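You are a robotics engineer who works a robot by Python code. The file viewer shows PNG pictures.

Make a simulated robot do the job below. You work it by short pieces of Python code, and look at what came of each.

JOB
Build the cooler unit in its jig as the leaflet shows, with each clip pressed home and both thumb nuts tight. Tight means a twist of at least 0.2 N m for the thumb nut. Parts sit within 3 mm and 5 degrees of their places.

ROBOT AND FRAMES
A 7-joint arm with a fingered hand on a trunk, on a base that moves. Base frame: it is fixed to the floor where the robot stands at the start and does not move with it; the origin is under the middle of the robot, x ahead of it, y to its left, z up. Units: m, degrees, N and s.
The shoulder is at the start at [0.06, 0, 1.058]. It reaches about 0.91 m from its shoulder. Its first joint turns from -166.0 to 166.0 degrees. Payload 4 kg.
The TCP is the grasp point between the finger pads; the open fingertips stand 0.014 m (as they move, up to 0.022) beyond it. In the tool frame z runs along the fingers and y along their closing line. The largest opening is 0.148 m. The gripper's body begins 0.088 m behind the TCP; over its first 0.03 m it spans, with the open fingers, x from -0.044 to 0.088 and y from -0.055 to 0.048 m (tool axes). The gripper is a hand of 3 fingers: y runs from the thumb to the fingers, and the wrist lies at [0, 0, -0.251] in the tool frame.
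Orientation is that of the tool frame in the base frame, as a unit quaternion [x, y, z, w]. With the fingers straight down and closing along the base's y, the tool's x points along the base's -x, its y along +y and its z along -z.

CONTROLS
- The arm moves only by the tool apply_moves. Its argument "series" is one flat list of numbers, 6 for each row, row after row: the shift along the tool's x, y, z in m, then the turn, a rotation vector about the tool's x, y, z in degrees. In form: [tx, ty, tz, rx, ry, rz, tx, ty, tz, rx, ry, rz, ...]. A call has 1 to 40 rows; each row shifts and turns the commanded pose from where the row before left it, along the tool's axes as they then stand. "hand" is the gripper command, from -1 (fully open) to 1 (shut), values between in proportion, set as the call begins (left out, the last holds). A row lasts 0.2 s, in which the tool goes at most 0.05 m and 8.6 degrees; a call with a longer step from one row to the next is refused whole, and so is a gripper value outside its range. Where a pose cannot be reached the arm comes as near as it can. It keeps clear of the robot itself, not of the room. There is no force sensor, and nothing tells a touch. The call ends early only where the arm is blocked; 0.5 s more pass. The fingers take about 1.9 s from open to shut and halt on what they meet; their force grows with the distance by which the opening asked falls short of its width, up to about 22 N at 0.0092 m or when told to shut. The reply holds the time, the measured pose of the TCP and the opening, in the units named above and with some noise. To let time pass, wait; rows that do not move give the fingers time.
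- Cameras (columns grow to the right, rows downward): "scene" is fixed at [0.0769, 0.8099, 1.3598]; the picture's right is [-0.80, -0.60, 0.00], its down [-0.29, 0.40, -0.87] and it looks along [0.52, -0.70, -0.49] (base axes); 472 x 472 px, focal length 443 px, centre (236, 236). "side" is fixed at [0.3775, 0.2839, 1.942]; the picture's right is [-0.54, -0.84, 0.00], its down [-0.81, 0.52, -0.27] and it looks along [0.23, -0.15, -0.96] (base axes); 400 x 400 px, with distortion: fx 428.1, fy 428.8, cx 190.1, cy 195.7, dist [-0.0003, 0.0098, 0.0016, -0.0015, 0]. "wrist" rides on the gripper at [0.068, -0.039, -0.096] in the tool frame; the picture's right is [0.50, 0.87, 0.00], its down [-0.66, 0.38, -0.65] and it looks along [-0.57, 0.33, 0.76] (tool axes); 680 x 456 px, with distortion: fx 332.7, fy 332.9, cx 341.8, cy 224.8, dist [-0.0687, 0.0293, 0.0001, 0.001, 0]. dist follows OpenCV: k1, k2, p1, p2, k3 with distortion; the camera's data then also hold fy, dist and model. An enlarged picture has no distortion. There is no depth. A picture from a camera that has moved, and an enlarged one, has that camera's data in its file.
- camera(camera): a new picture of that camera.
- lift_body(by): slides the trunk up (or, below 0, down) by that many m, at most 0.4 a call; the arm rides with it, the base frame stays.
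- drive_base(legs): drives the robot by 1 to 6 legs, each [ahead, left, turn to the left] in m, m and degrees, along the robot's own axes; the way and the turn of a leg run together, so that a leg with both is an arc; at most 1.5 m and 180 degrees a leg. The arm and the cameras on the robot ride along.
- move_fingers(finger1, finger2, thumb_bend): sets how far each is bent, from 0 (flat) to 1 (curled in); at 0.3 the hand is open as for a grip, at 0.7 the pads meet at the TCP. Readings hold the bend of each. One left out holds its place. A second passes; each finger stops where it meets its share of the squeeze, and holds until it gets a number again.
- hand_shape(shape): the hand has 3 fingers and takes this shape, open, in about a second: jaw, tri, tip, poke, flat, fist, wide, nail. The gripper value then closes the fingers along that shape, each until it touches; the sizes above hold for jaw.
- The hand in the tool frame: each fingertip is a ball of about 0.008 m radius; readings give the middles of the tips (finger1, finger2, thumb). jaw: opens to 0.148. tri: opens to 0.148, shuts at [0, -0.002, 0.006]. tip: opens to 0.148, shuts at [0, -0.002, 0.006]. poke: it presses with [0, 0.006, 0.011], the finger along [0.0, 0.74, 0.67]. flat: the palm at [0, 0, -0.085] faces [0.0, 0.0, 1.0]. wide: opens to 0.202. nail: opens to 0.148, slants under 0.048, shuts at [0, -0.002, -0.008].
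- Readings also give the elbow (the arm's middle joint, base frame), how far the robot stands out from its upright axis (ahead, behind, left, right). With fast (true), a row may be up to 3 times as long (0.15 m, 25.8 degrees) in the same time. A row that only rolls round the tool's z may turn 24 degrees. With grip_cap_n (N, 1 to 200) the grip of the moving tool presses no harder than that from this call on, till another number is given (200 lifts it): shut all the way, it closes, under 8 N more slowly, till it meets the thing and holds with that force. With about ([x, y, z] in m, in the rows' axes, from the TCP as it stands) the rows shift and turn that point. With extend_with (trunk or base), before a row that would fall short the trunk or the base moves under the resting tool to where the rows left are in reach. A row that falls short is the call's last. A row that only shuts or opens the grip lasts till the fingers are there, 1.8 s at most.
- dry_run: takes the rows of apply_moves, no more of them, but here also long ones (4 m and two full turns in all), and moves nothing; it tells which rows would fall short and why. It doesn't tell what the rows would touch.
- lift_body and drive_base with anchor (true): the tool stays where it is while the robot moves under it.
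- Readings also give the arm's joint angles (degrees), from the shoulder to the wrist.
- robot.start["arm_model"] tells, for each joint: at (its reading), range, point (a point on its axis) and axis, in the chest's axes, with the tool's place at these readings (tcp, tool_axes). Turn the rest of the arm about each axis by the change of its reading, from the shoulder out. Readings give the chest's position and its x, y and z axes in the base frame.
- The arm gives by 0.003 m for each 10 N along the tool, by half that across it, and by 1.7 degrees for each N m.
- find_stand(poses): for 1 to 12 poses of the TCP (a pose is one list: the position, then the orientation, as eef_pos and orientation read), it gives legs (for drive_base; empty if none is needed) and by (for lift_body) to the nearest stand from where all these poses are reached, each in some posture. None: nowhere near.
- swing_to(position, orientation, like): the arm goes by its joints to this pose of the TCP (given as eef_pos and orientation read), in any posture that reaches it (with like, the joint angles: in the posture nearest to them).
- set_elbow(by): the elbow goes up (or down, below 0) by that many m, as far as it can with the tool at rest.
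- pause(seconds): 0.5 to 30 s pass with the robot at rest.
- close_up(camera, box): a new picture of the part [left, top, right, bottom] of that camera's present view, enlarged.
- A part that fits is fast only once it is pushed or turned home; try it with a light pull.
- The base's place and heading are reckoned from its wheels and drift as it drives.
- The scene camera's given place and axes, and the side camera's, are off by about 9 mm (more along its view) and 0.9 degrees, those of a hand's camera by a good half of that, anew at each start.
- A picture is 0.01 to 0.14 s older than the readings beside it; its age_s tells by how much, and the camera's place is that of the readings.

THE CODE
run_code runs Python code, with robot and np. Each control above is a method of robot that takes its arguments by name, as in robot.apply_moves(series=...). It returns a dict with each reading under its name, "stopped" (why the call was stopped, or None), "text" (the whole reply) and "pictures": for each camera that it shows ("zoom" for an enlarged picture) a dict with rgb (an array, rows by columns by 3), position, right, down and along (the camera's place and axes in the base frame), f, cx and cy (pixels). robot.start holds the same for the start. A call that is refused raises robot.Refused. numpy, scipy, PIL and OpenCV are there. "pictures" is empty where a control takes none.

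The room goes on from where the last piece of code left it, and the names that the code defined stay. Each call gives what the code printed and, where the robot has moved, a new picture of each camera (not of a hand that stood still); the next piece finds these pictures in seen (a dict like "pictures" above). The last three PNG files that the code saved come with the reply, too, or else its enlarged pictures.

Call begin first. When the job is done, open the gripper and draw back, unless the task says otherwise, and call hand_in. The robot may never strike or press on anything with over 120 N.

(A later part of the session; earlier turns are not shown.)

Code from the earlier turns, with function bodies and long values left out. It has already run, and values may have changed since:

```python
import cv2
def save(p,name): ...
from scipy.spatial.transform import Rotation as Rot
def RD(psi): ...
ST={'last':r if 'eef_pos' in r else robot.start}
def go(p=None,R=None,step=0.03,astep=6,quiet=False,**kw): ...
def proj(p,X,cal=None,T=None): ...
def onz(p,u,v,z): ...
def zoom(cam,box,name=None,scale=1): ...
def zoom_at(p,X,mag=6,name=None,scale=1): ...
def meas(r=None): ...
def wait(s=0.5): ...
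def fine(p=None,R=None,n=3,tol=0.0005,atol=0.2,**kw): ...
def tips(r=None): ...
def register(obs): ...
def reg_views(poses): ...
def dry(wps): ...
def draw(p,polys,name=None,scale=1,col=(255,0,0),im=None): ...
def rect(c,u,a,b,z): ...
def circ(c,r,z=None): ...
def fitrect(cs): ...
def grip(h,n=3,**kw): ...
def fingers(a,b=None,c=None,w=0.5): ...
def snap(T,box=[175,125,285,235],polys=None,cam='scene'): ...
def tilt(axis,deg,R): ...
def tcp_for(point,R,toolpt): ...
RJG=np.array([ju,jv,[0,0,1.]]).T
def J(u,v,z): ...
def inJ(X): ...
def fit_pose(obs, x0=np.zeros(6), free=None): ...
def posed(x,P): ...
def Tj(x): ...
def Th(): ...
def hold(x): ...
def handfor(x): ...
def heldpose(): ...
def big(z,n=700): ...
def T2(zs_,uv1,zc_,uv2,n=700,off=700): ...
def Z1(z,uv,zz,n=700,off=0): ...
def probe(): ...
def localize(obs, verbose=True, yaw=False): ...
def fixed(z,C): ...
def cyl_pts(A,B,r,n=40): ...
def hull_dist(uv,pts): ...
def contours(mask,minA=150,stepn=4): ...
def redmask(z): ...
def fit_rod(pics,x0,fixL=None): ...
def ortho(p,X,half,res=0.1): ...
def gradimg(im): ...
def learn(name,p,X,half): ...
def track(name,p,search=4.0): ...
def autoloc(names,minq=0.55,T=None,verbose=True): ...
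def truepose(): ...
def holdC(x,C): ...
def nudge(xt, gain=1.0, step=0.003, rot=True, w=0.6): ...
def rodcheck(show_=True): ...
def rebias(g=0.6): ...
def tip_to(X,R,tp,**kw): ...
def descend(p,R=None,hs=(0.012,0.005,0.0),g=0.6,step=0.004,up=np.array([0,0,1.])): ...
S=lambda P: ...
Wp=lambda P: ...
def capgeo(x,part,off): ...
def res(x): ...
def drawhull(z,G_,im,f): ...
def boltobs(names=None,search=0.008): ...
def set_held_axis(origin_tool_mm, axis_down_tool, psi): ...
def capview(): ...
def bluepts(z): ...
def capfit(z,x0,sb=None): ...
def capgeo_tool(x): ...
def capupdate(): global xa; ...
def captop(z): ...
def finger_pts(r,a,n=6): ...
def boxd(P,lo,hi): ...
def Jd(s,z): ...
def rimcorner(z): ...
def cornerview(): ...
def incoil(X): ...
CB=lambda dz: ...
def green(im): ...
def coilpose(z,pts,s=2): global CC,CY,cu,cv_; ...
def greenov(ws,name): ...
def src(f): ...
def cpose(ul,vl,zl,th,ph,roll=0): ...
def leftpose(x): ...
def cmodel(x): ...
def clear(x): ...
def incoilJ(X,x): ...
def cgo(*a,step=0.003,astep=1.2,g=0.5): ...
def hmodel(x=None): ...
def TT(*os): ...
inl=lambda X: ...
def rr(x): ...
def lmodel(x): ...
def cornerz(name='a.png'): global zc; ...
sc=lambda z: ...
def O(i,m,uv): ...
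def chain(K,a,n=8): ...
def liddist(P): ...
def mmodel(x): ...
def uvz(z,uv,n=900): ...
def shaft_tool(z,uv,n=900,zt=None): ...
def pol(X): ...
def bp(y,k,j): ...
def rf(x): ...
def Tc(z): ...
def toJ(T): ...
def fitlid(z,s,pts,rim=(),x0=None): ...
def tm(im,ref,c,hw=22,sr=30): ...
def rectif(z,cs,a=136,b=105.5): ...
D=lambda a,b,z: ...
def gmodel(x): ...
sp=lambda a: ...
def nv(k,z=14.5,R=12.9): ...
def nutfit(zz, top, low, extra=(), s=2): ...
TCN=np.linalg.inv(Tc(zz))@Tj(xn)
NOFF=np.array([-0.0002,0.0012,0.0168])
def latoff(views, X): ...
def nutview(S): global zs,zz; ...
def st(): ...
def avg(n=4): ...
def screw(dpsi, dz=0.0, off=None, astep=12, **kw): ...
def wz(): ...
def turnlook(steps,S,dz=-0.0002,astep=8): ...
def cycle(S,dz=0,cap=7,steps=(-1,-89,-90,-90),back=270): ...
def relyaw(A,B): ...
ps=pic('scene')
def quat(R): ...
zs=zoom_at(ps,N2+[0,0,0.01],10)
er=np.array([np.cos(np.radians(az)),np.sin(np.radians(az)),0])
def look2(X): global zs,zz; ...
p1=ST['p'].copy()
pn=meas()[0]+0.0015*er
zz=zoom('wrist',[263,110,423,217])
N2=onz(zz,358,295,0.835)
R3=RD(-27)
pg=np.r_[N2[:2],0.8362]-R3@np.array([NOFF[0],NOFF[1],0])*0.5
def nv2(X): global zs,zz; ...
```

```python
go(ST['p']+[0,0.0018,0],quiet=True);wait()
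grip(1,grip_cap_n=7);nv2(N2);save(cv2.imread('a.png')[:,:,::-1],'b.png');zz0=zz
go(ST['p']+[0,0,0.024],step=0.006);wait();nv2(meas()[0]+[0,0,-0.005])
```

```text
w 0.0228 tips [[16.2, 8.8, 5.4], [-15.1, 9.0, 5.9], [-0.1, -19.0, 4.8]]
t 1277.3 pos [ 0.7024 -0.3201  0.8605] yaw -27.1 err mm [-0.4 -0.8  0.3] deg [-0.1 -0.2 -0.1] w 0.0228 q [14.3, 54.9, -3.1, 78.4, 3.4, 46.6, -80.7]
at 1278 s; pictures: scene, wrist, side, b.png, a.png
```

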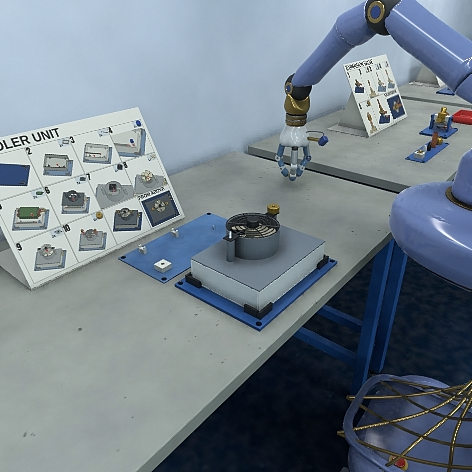

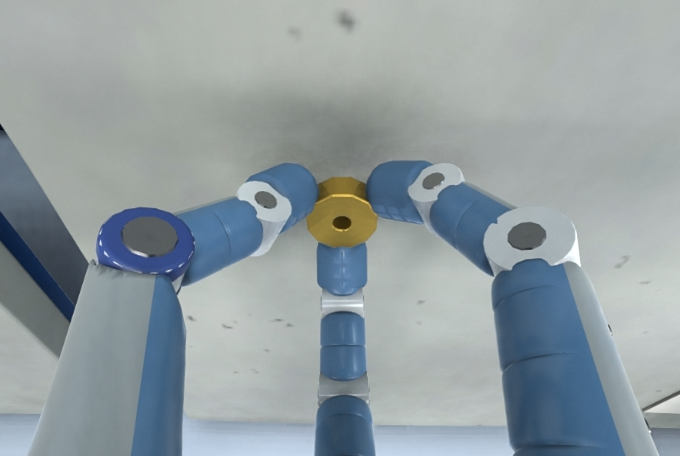

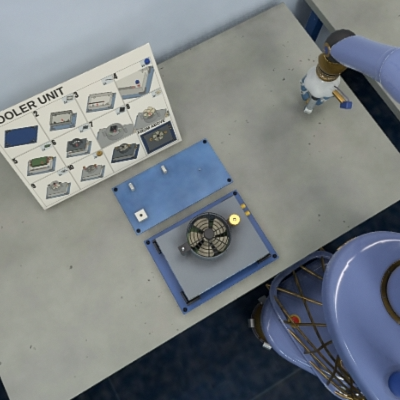

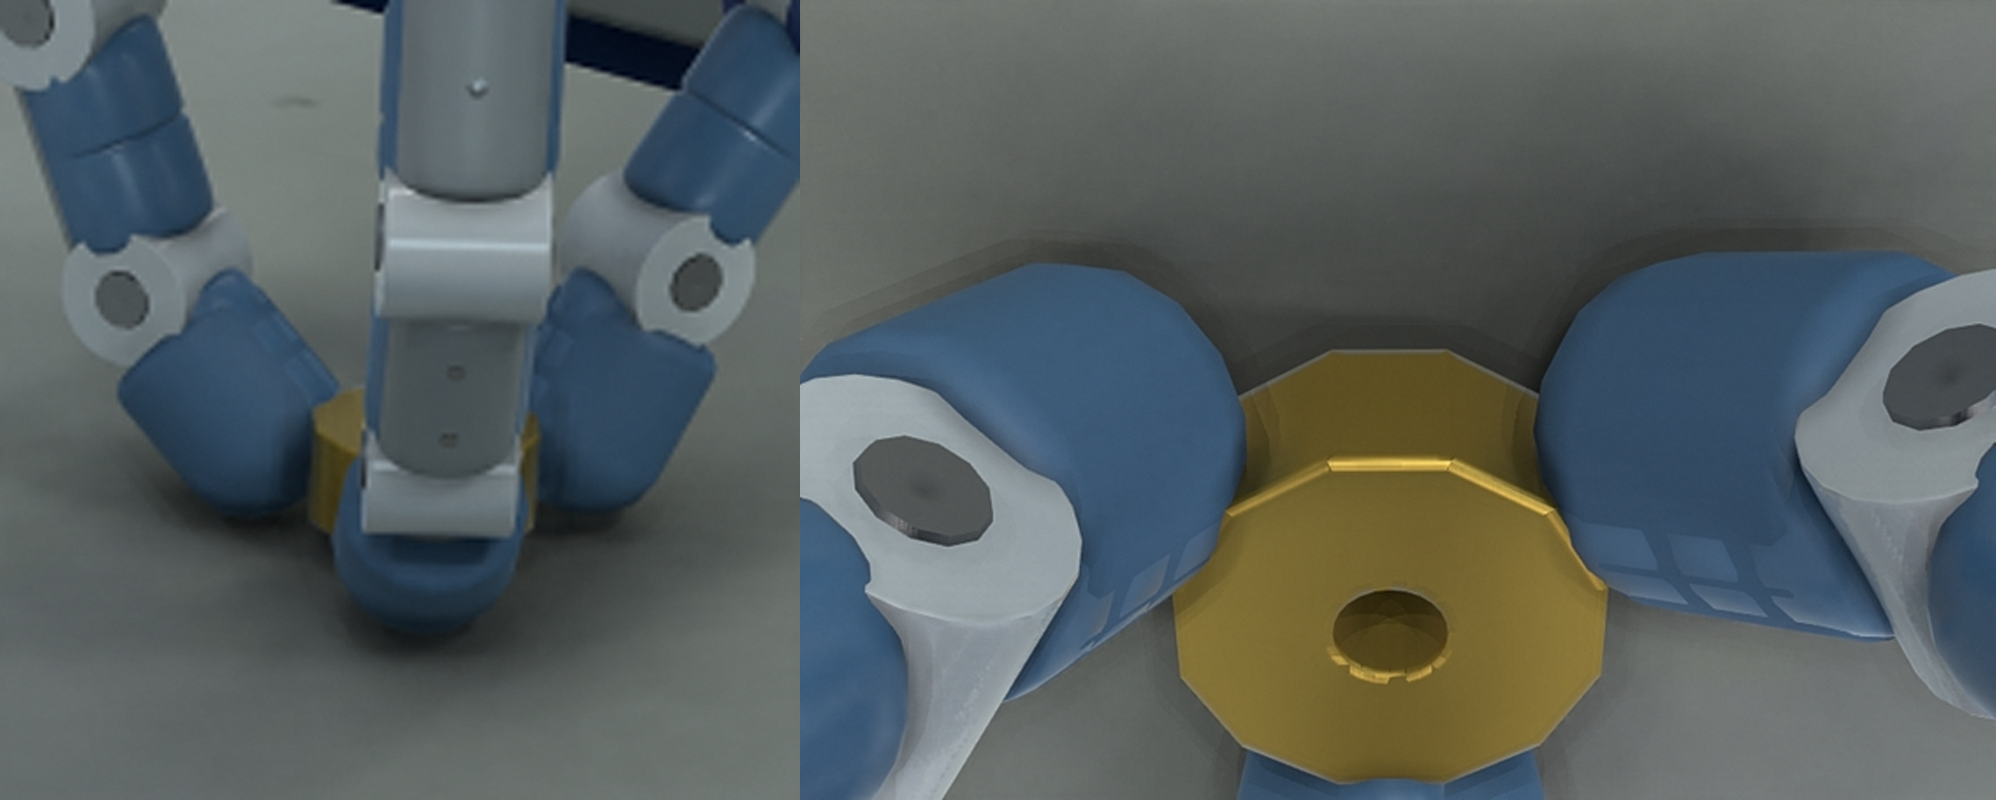

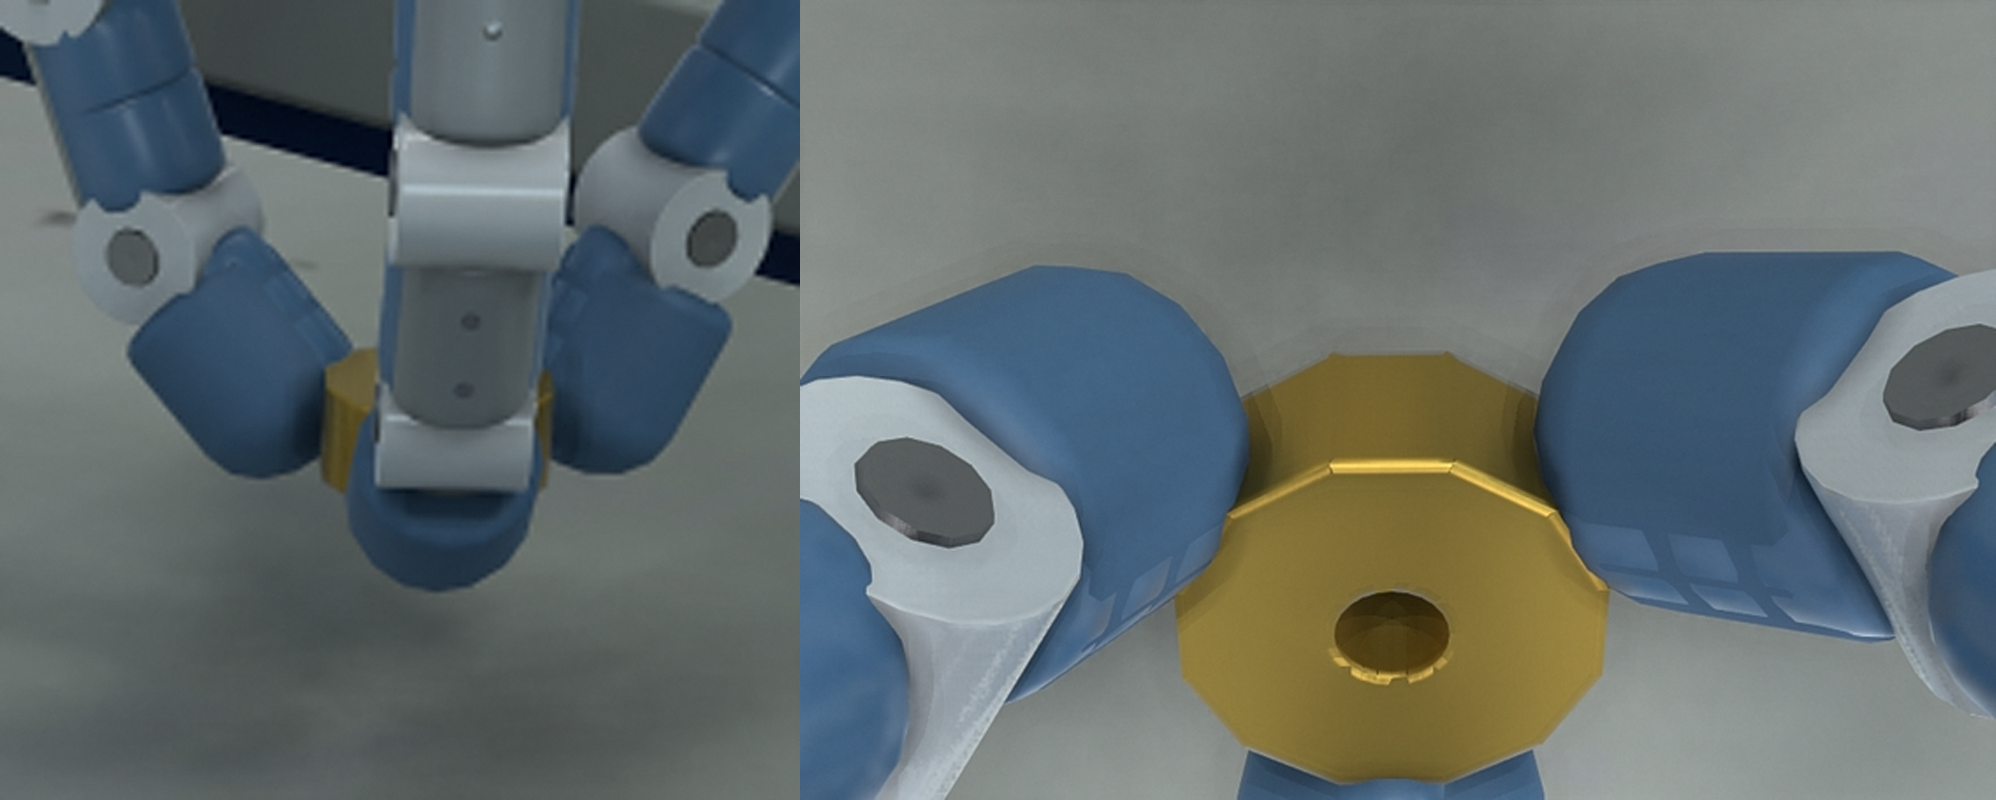

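```python
top=[(1331,463),(1453,463),(1555,514),(1609,589),(1603,673),(1543,743),(1445,783),(1341,783),None,(1183,676),(1176,593),(1227,516)]
top=[(a[0]-800,a[1]) if a else None for a in top];low=[(533,354),(649,353)]
res,ob=nutfit(zz,top,low,s=800/455);print(res)
```

```text
pose [454.71 215.23  15.23   0.     0.   -69.84] res [ 0.   0.1 -0.   0.   0.  -0.2 -0.   0.  -0.1  0.1 -0.1  0.1  0.1  0.  -0.   0.1  0.1  0.1  0.   0.   0.1 -0.1  0.  -0.1 -0.1 -0.1]
[454.7091 215.226   15.2279   0.       0.     -69.8444]
at 1278 s; pictures: none, as the robot has not moved
```

```python
TN=np.eye(4);TN[:3,:3]=RJG@Rot.from_rotvec(np.radians(res[3:])).as_matrix();TN[:3,3]=J(*res[:3])
TCN1=TCN.copy();NOFF1=NOFF.copy()
TCN=np.linalg.inv(Tc(zz))@TN
pm,Rm=meas();NOFF2=Rm.T@(TN[:3,3]-pm);print(NOFF2,NOFF1)
# same camera-to-tool for both: difference from nut 1
print((TCN[:3,3]-TCN1[:3,3])*1000)
SL=np.array([-70.6,20.6,118.4]);print(J(*SL))
dry([([0.70,-0.32,1.02],-27),(J(*SL)+[0,0,0.07],35),(J(*SL)+[0,0,0.0],35)])
go([0.68,-0.30,1.02],step=0.025,quiet=True)
R3=RD(35);pt=J(*SL)-R3@NOFF2
go(pt+[0,0,0.06],R3,step=0.025,quiet=True);ST['psi']=35
rebias();go(pt+[0,0,0.025],R3,step=0.008,quiet=True);wait()
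rebias();go(pt+[0,0,0.012],R3,step=0.004);wait()
nutview(SL)
```

```text
[-0.002  -0.001   0.0167] [-0.0002  0.0012  0.0168]
[-0.6025 -0.9048 -1.0112]
[0.5296 0.2105 0.9467]
every row is in reach
fingertips at the last pose, as now bent (base frame): [[0.51, 0.212, 0.941], [0.536, 0.23, 0.941], [0.539, 0.198, 0.942]]
t 1287.6 pos [0.5281 0.2089 0.974 ] yaw 35.0 err mm [ 0.7 -1.3 -1.4] deg [-0.2  0.3 -0. ] w 0.0231 q [-34.9, 40.1, 16.0, 85.7, -12.3, 56.2, -70.1]
[-68.6   18.5  130.1   -0.35  -0.4   -7.77]
at 1288 s; pictures: scene, wrist, side, a.png
```

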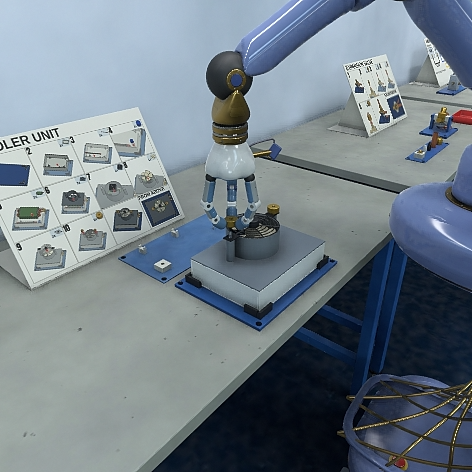

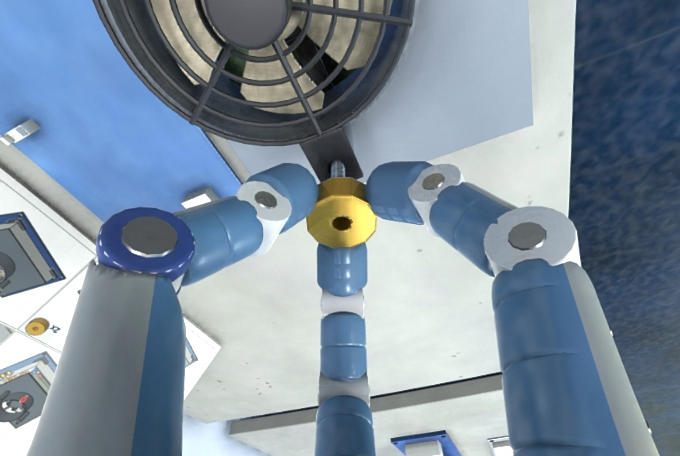

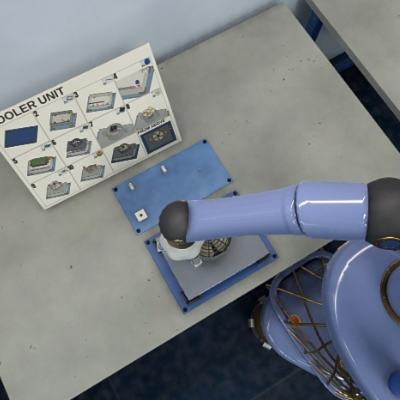

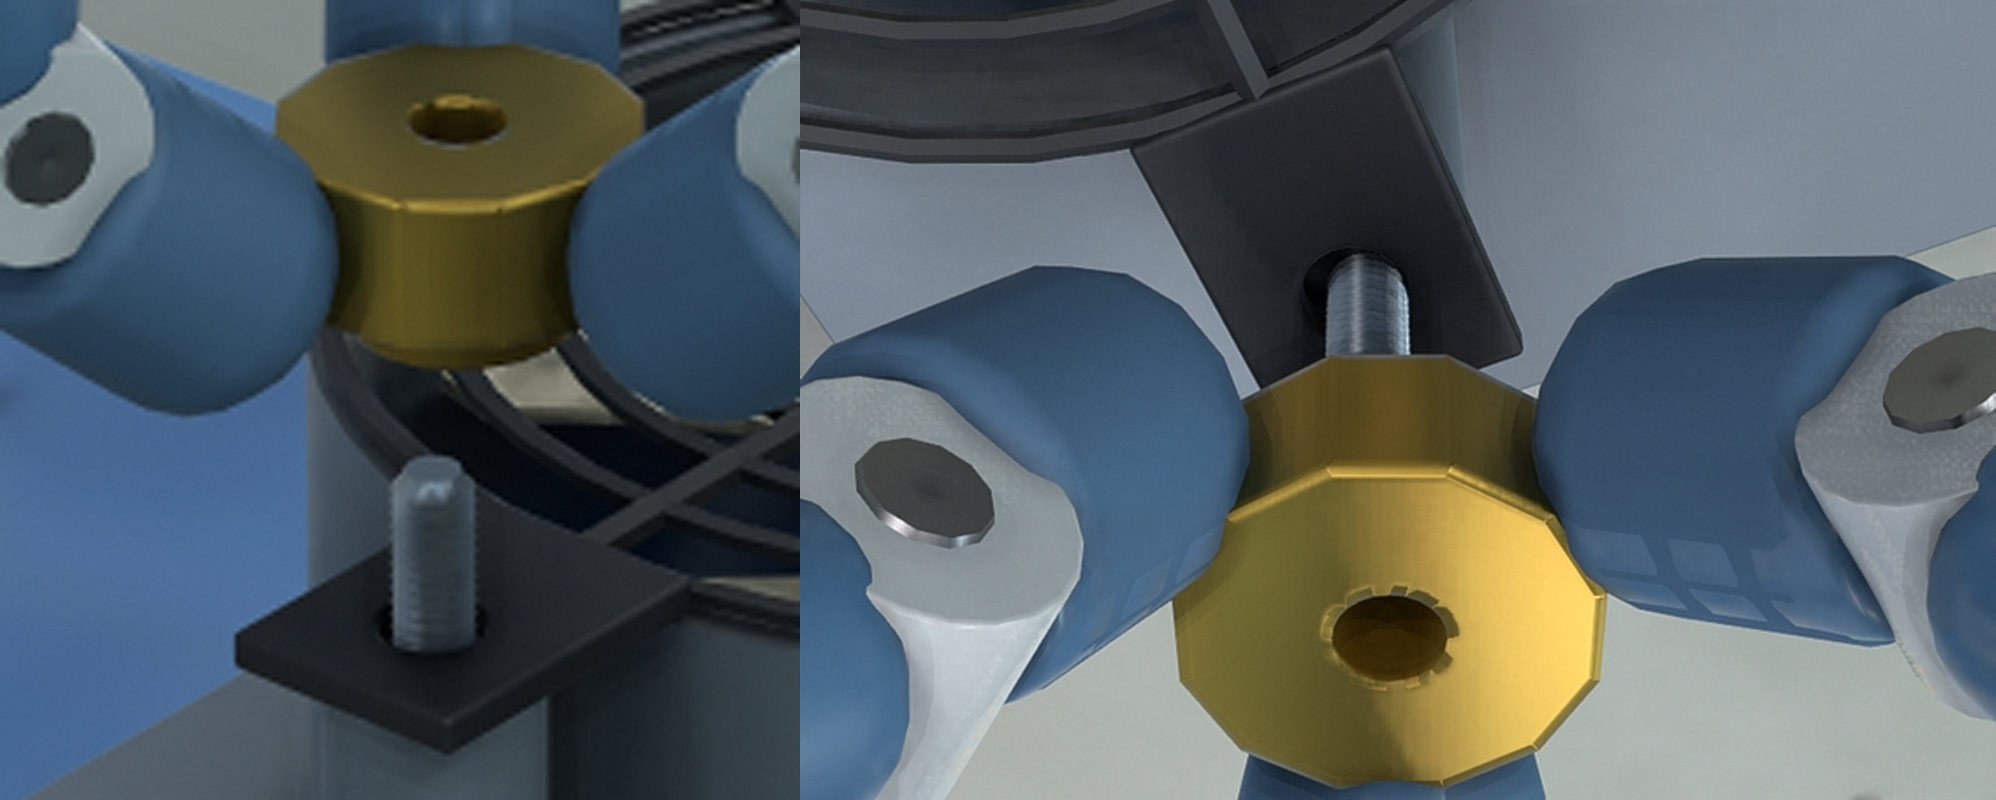

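```python
ss=800/zs['rgb'].shape[0];sw=800/455
d=latoff([(zs,ss,(459,121),(433,468)),(zz,sw,(590,638),(568,320))],J(*SL));print(d)
go(ST['p']+[d[0],d[1],-0.003],step=0.003,quiet=True);go(ST['p']+[0,0,-0.003],step=0.002);wait();nutview(SL)
```

```text
per view mm [ 1.9  -1.21]
[0.0017 0.0009]
t 1289.7 pos [0.5301 0.2108 0.9689] yaw 34.9 err mm [ 1.  -0.3 -0.5] deg [-0.2  0.3 -0.1] w 0.0246 q [-35.0, 41.0, 15.9, 85.3, -12.5, 55.8, -70.1]
[-69.8   22.1  125.3   -0.28  -0.33  -7.77]
at 1290 s; pictures: scene, wrist, side, a.png
```

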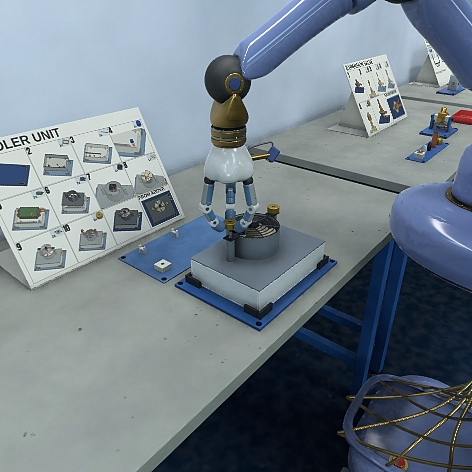

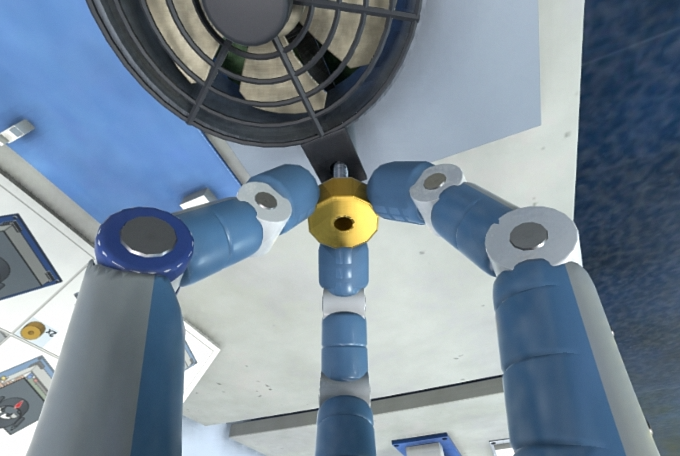

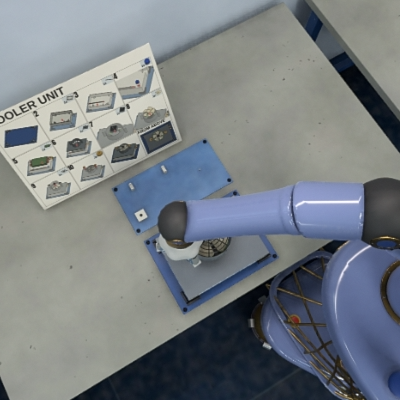

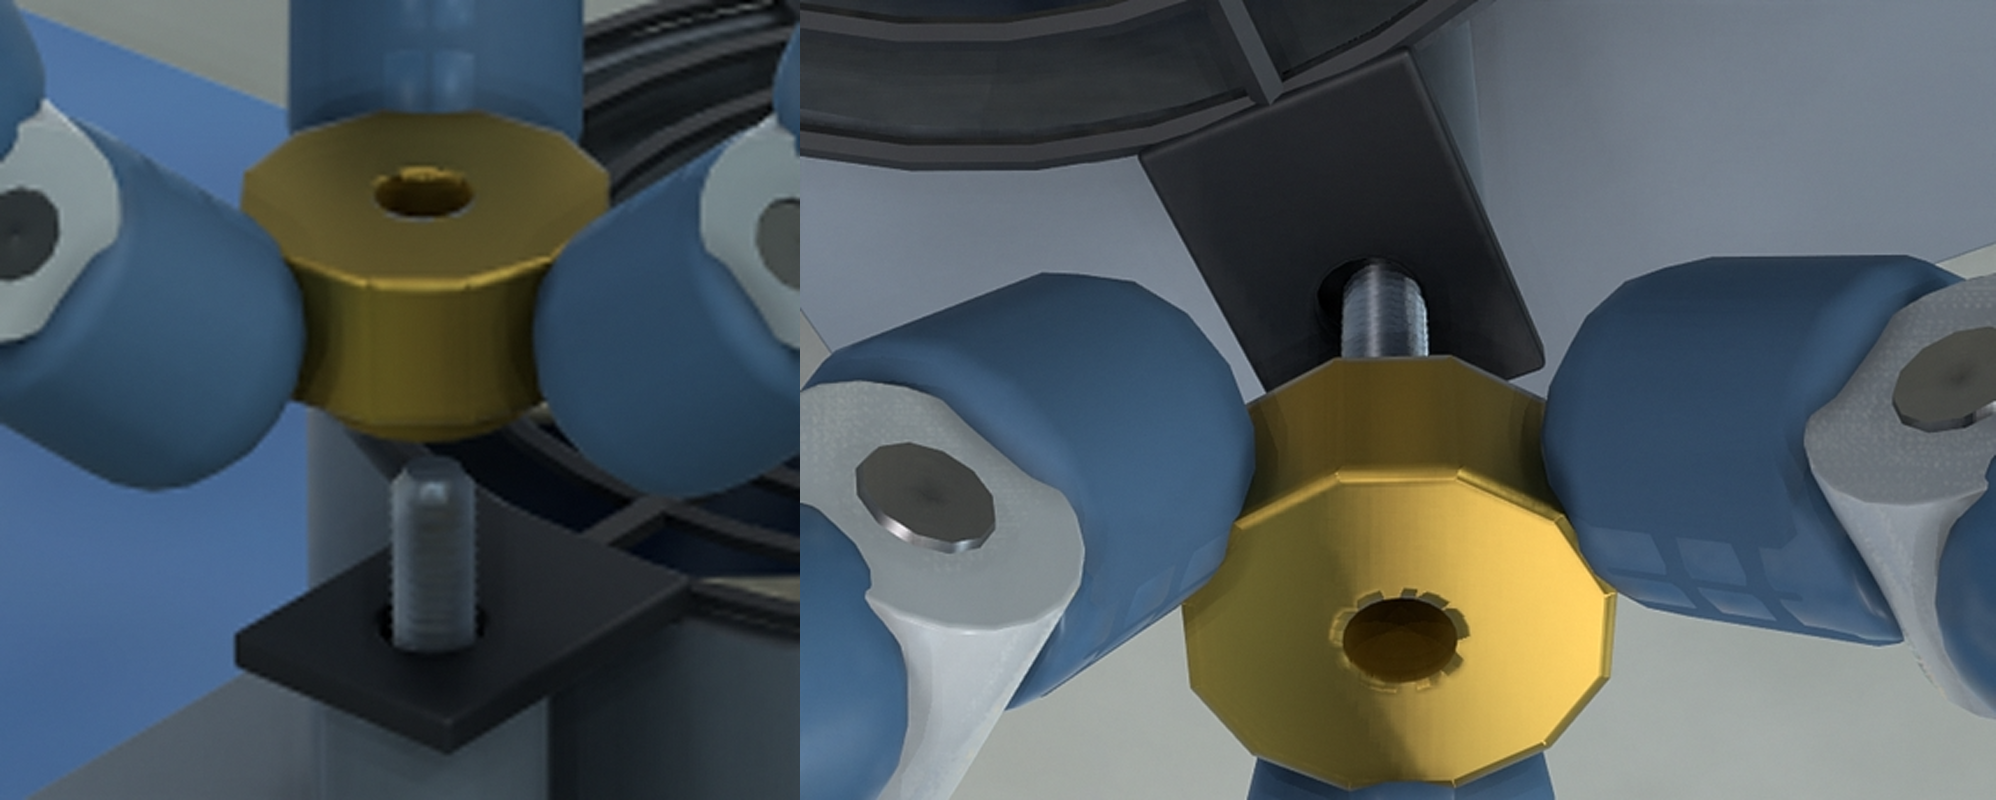

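```python
d=latoff([(zs,ss,(424,193),(433,468)),(zz,sw,(600,641),(585,325))],J(*SL));print(d)
go(ST['p']+[d[0]*0.8,d[1]*0.8,-0.0035],step=0.002);wait();nutview(SL)
```

```text
per view mm [-0.52 -0.57]
[ 0.0002 -0.001 ]
t 1290.8 pos [0.5297 0.2104 0.9635] yaw 35.1 err mm [ 0.5  0.2 -2.4] deg [-0.1  0.3  0.1] w 0.0235 q [-34.9, 41.2, 15.9, 85.8, -12.6, 55.1, -70.0]
[-68.9   20.6  120.4   -0.35  -0.37  -7.72]
at 1291 s; pictures: scene, wrist, side, a.png
```

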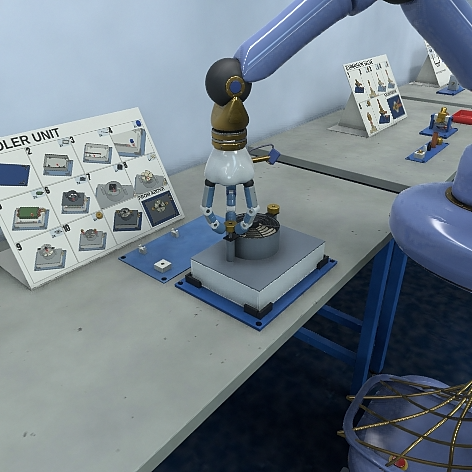

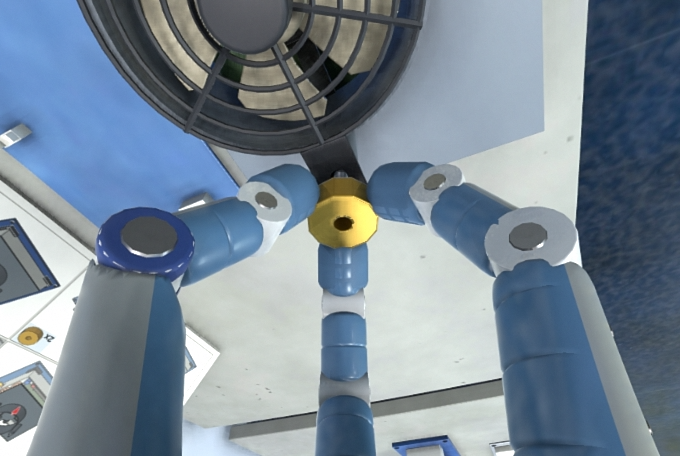

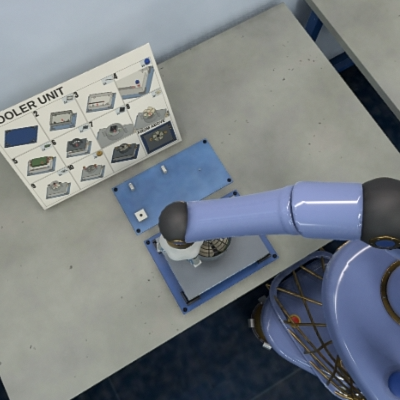

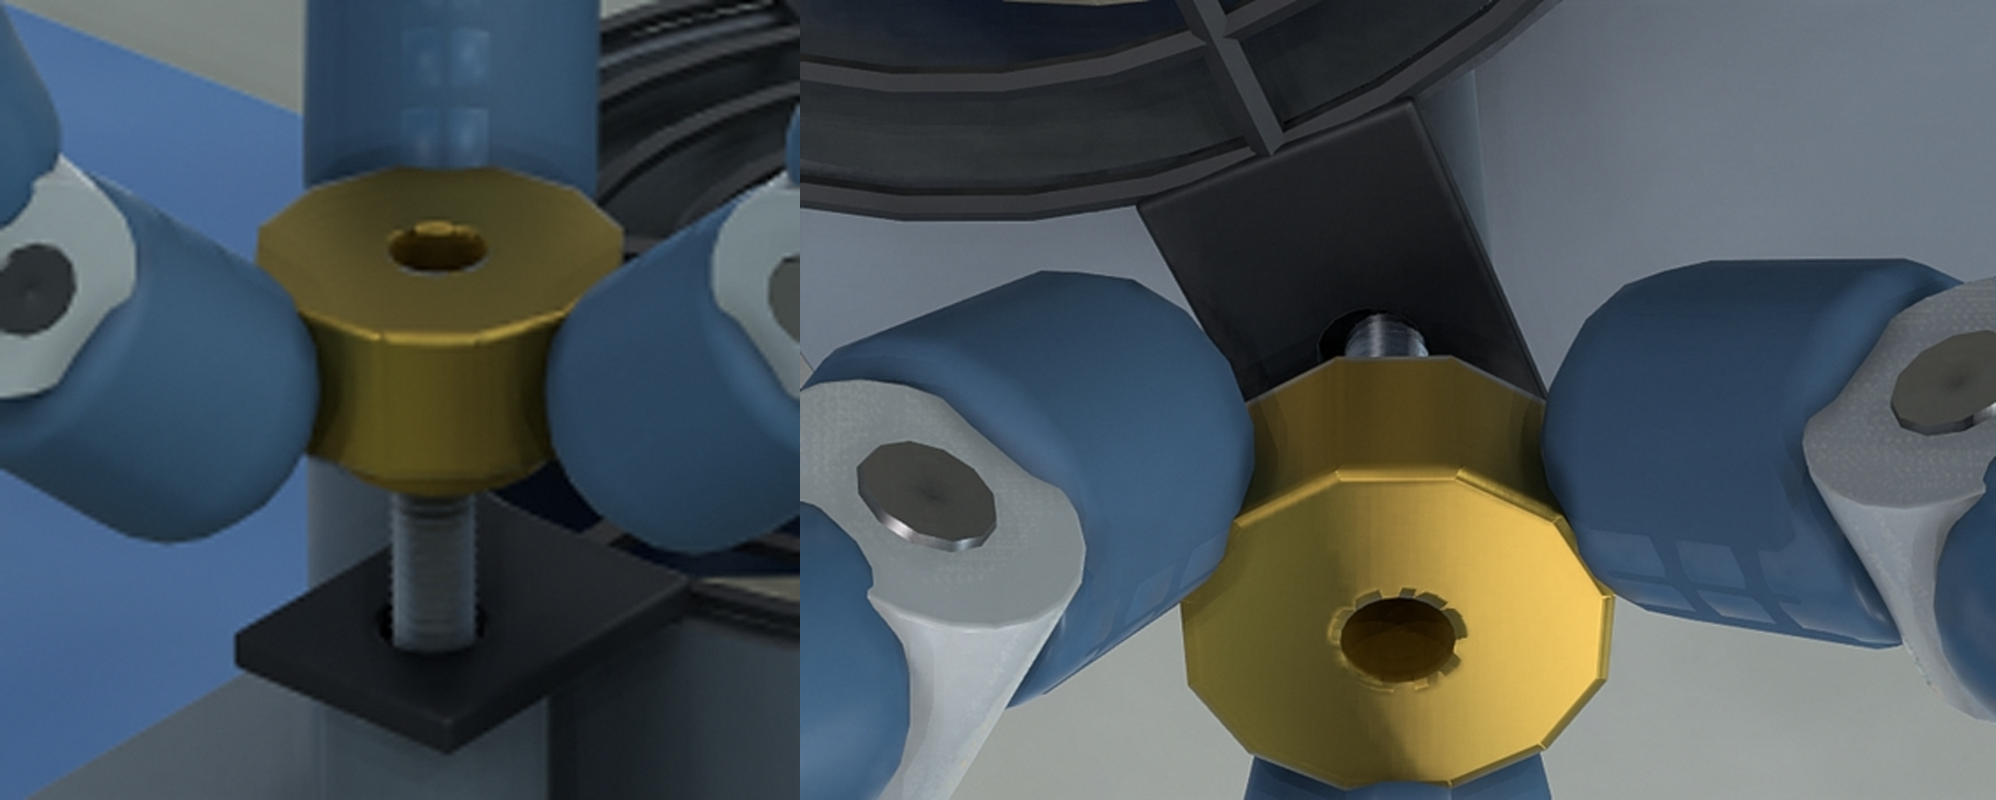

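```python
NOFF=np.array([-0.0006,0.0,0.0167])
for k in range(4):
    go(ST['p']+[0,0,-0.002],step=0.001,quiet=True);pm,_=avg(1)
    if (pm-ST['p'])[2]>0.0015:break
nutview(SL)
```

```text
t 1292.7 lag [-0.3 -1.7 -1.1] rot [-0.2  0.3  0.1] cmd 35 w 0.0236 nutbot [-68.9  20.4 117.8] q7 -70.0
t 1294.0 lag [ 0.8 -0.6 -2.4] rot [-0.2  0.3 -0. ] cmd 35 w 0.0236 nutbot [-70.   21.5 114.5] q7 -69.9
t 1295.0 lag [ 1.1 -0.5 -2.1] rot [-0.2  0.3 -0. ] cmd 35 w 0.0236 nutbot [-70.1  21.8 112.8] q7 -69.9
t 1296.3 lag [ 0.4 -0.5 -0.8] rot [-0.2  0.3 -0. ] cmd 35 w 0.0236 nutbot [-70.1  21.1 112.1] q7 -69.9
[-68.4   21.2  113.1   -0.32  -0.36  -7.68]
at 1296 s; pictures: scene, wrist, side, a.png
```

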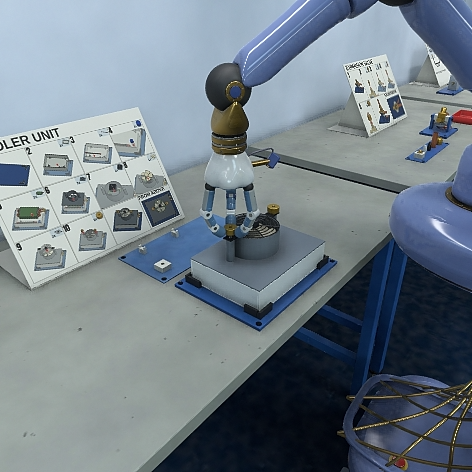

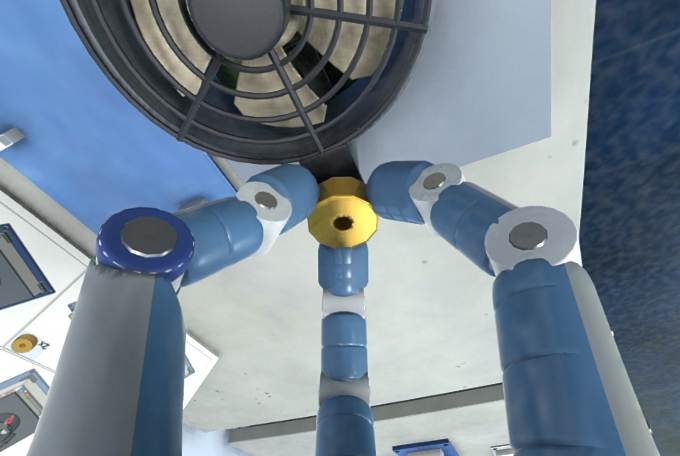

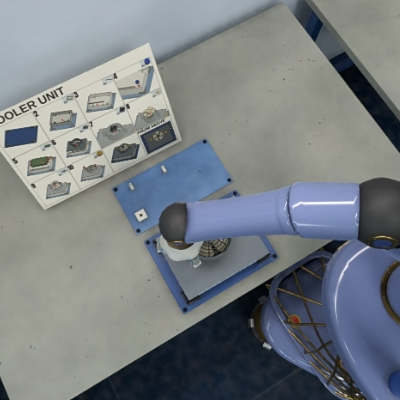

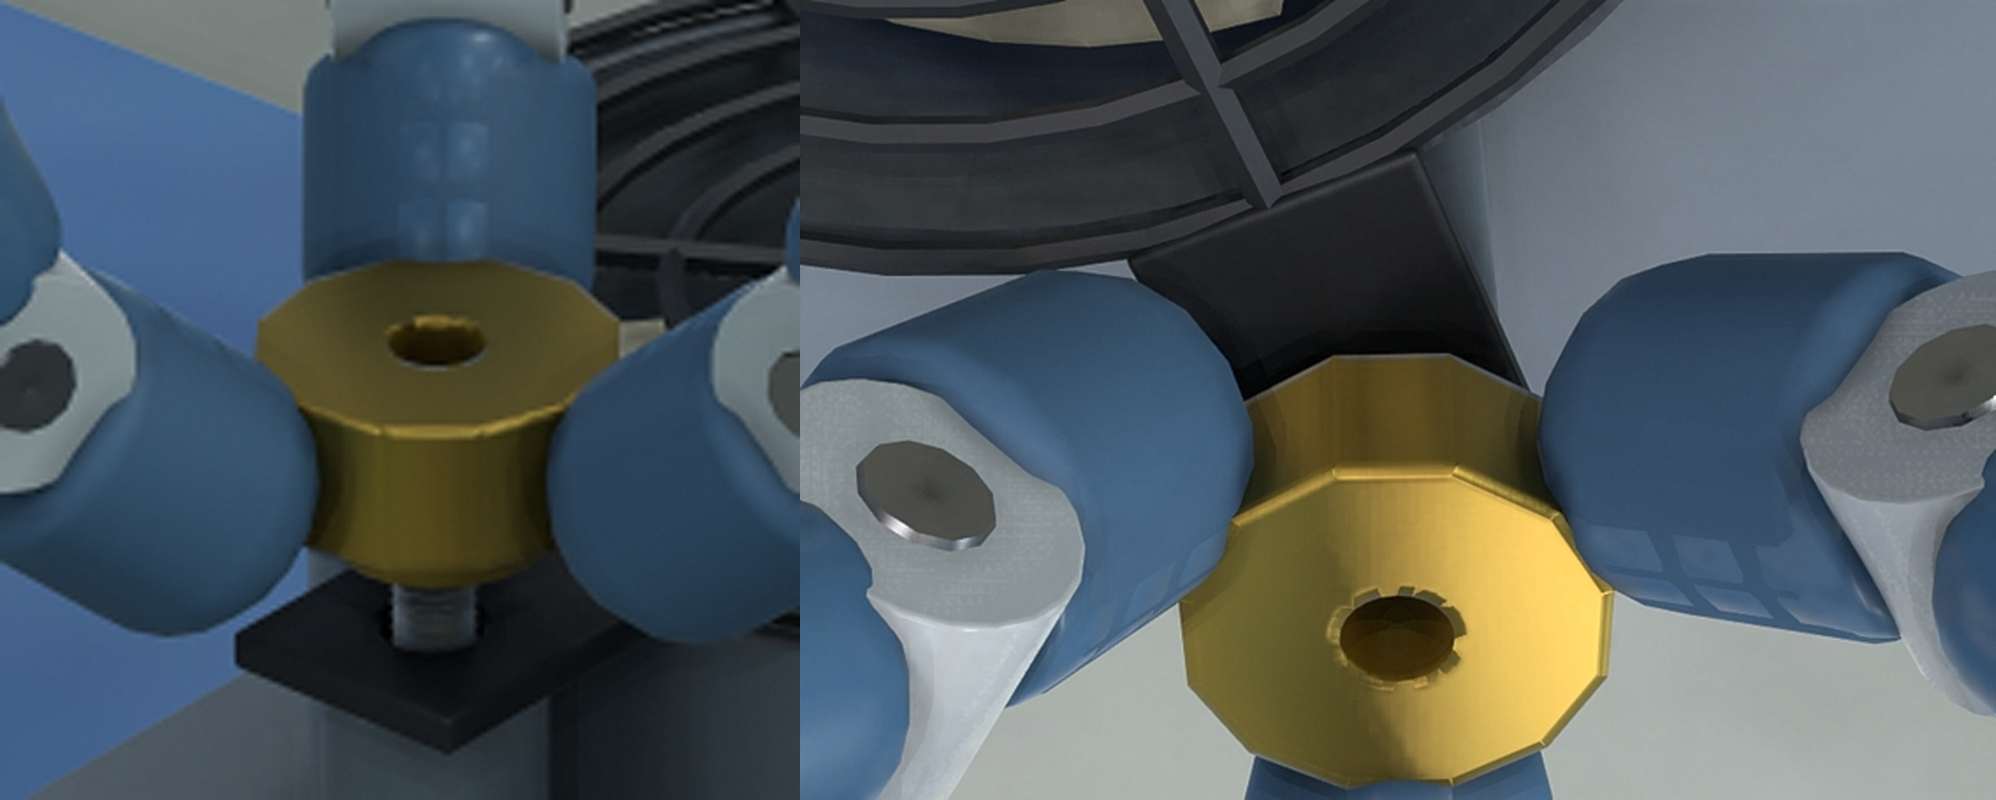

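```python
for dz in (0.002,0.0015):
    go(ST['p']+[0,0,-dz],step=0.001,quiet=True);pm,_=avg(1)
nutview(SL)
```

```text
t 1297.3 lag [ 2.1  0.1 -0.6] rot [-0.2  0.3 -0. ] cmd 35 w 0.0236 nutbot [-70.8  22.7 110.3] q7 -69.8
t 1298.6 lag [-0.3  0.5 -1.4] rot [-0.2  0.3 -0. ] cmd 35 w 0.0236 nutbot [-71.1  20.3 108. ] q7 -69.8
[-69.6   21.2  108.3   -0.33  -0.29  -7.71]
at 1299 s; pictures: scene, wrist, side, a.png
```

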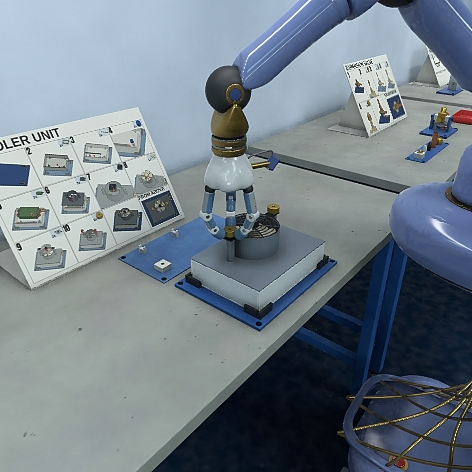

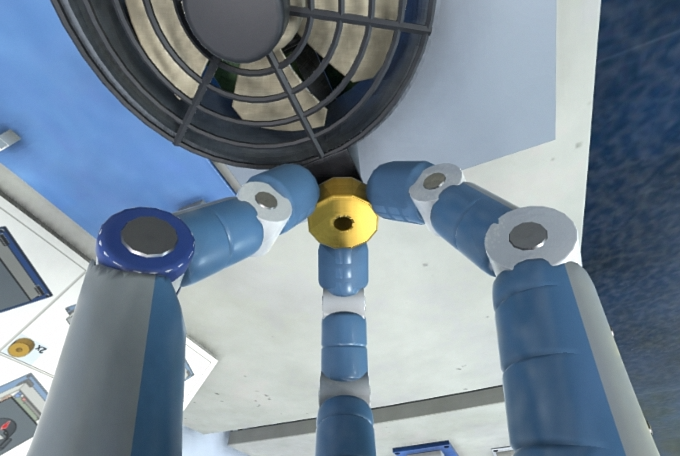

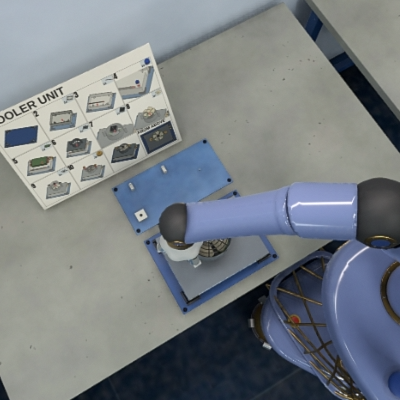

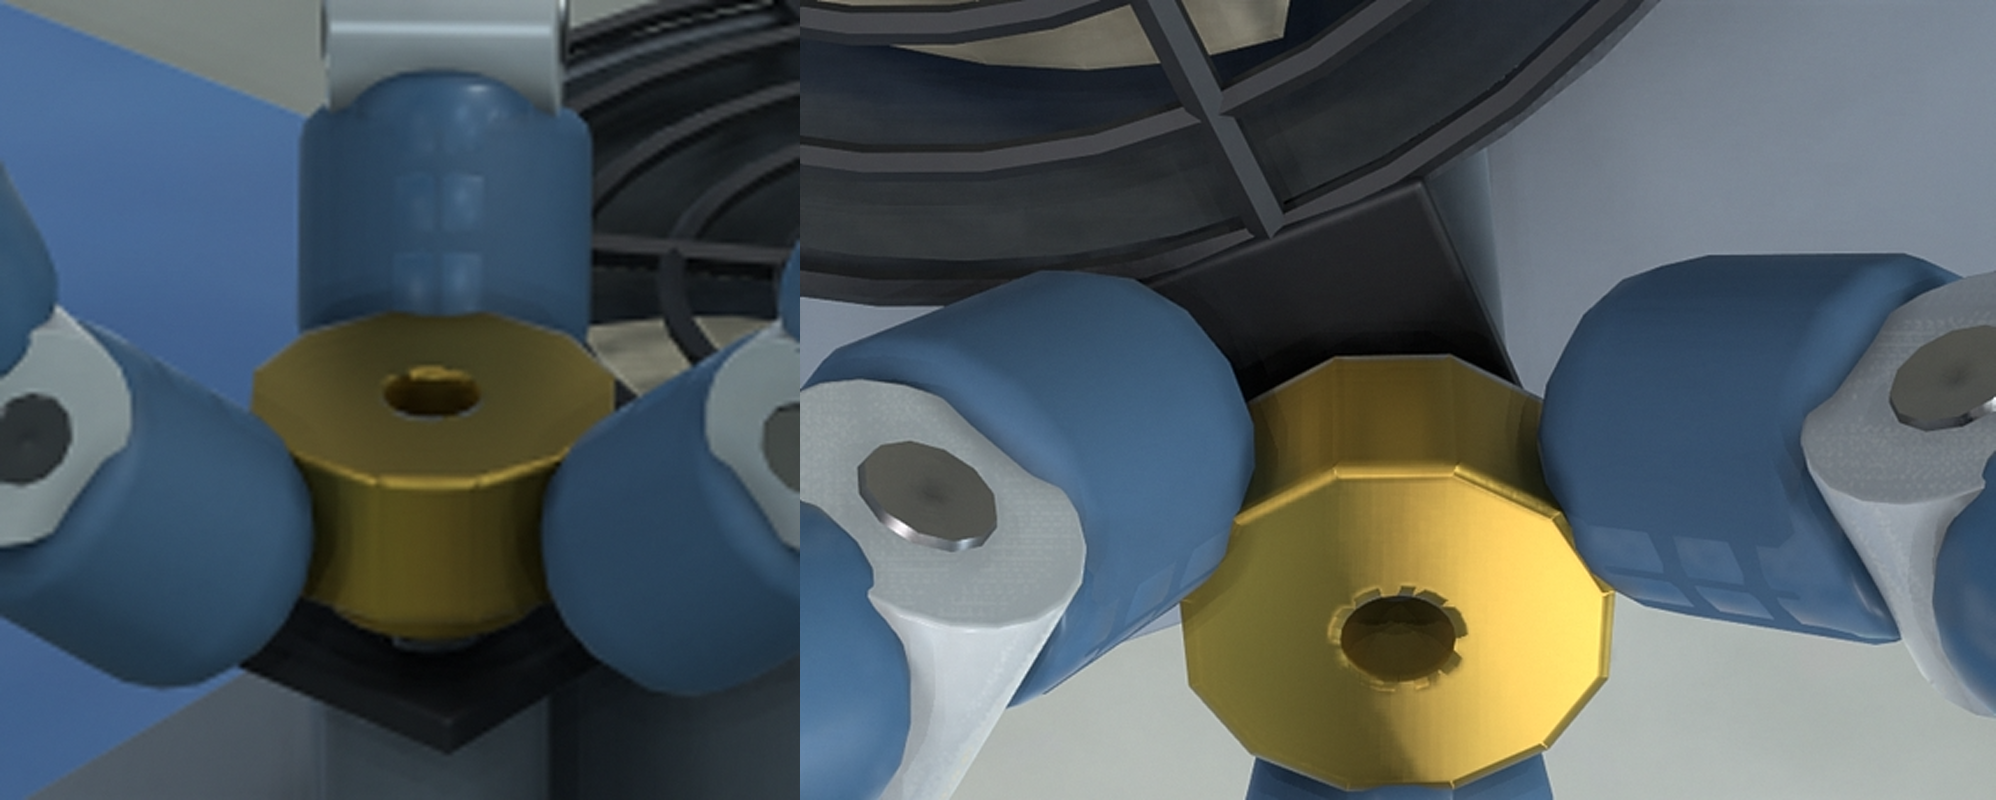

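```python
go(ST['p']+[0,0,-0.001],step=0.001,quiet=True);avg(1);nutview(SL);save(cv2.imread('a.png')[:,:,::-1],'b.png')
turnlook((-50,-70,-60,-60),SL,dz=-0.0002)
```

```text
t 1299.5 lag [-0.6  0.4 -0.5] rot [-0.2  0.3 -0. ] cmd 35 w 0.0236 nutbot [-71.   20.  107.9] q7 -69.8
[-69.5   20.9  108.2   -0.3   -0.26  -7.71]
t 1301.8 lag [ 0.5 -0.8 -1.2] rot [0.2 0.3 0.2] cmd -15 w 0.0231 nutbot [-69.9  21.1 107.1] q7 -27.5
   tips [[14.9, 8.7, 5.0], [-15.7, 8.8, 5.2], [0.1, -18.7, 5.3]]
t 1304.4 lag [ 0.  -1.1 -1.1] rot [-0.2  0.1 -0.1] cmd -85 w 0.0231 nutbot [-69.5  20.8 107. ] q7 34.1
   tips [[16.1, 8.2, 5.7], [-15.7, 8.8, 5.2], [0.5, -18.2, 5.3]]
t 1306.9 lag [-0.5 -1.  -1. ] rot [-0.2  0.4 -0. ] cmd -145 w 0.0229 nutbot [-69.6  20.2 107. ] q7 86.2
   tips [[16.1, 8.2, 5.7], [-15.0, 9.0, 6.0], [0.5, -18.2, 5.3]]
t 1309.5 lag [-1.2  0.1 -0.1] rot [ 0.2  0.4 -0.1] cmd -205 w 0.0232 nutbot [-70.8  19.5 107.7] q7 138.2
   tips [[15.0, 9.6, 4.9], [-15.7, 8.6, 6.3], [0.5, -18.2, 5.3]]
at 1309 s; pictures: scene, wrist, side, b.png, a.png
```

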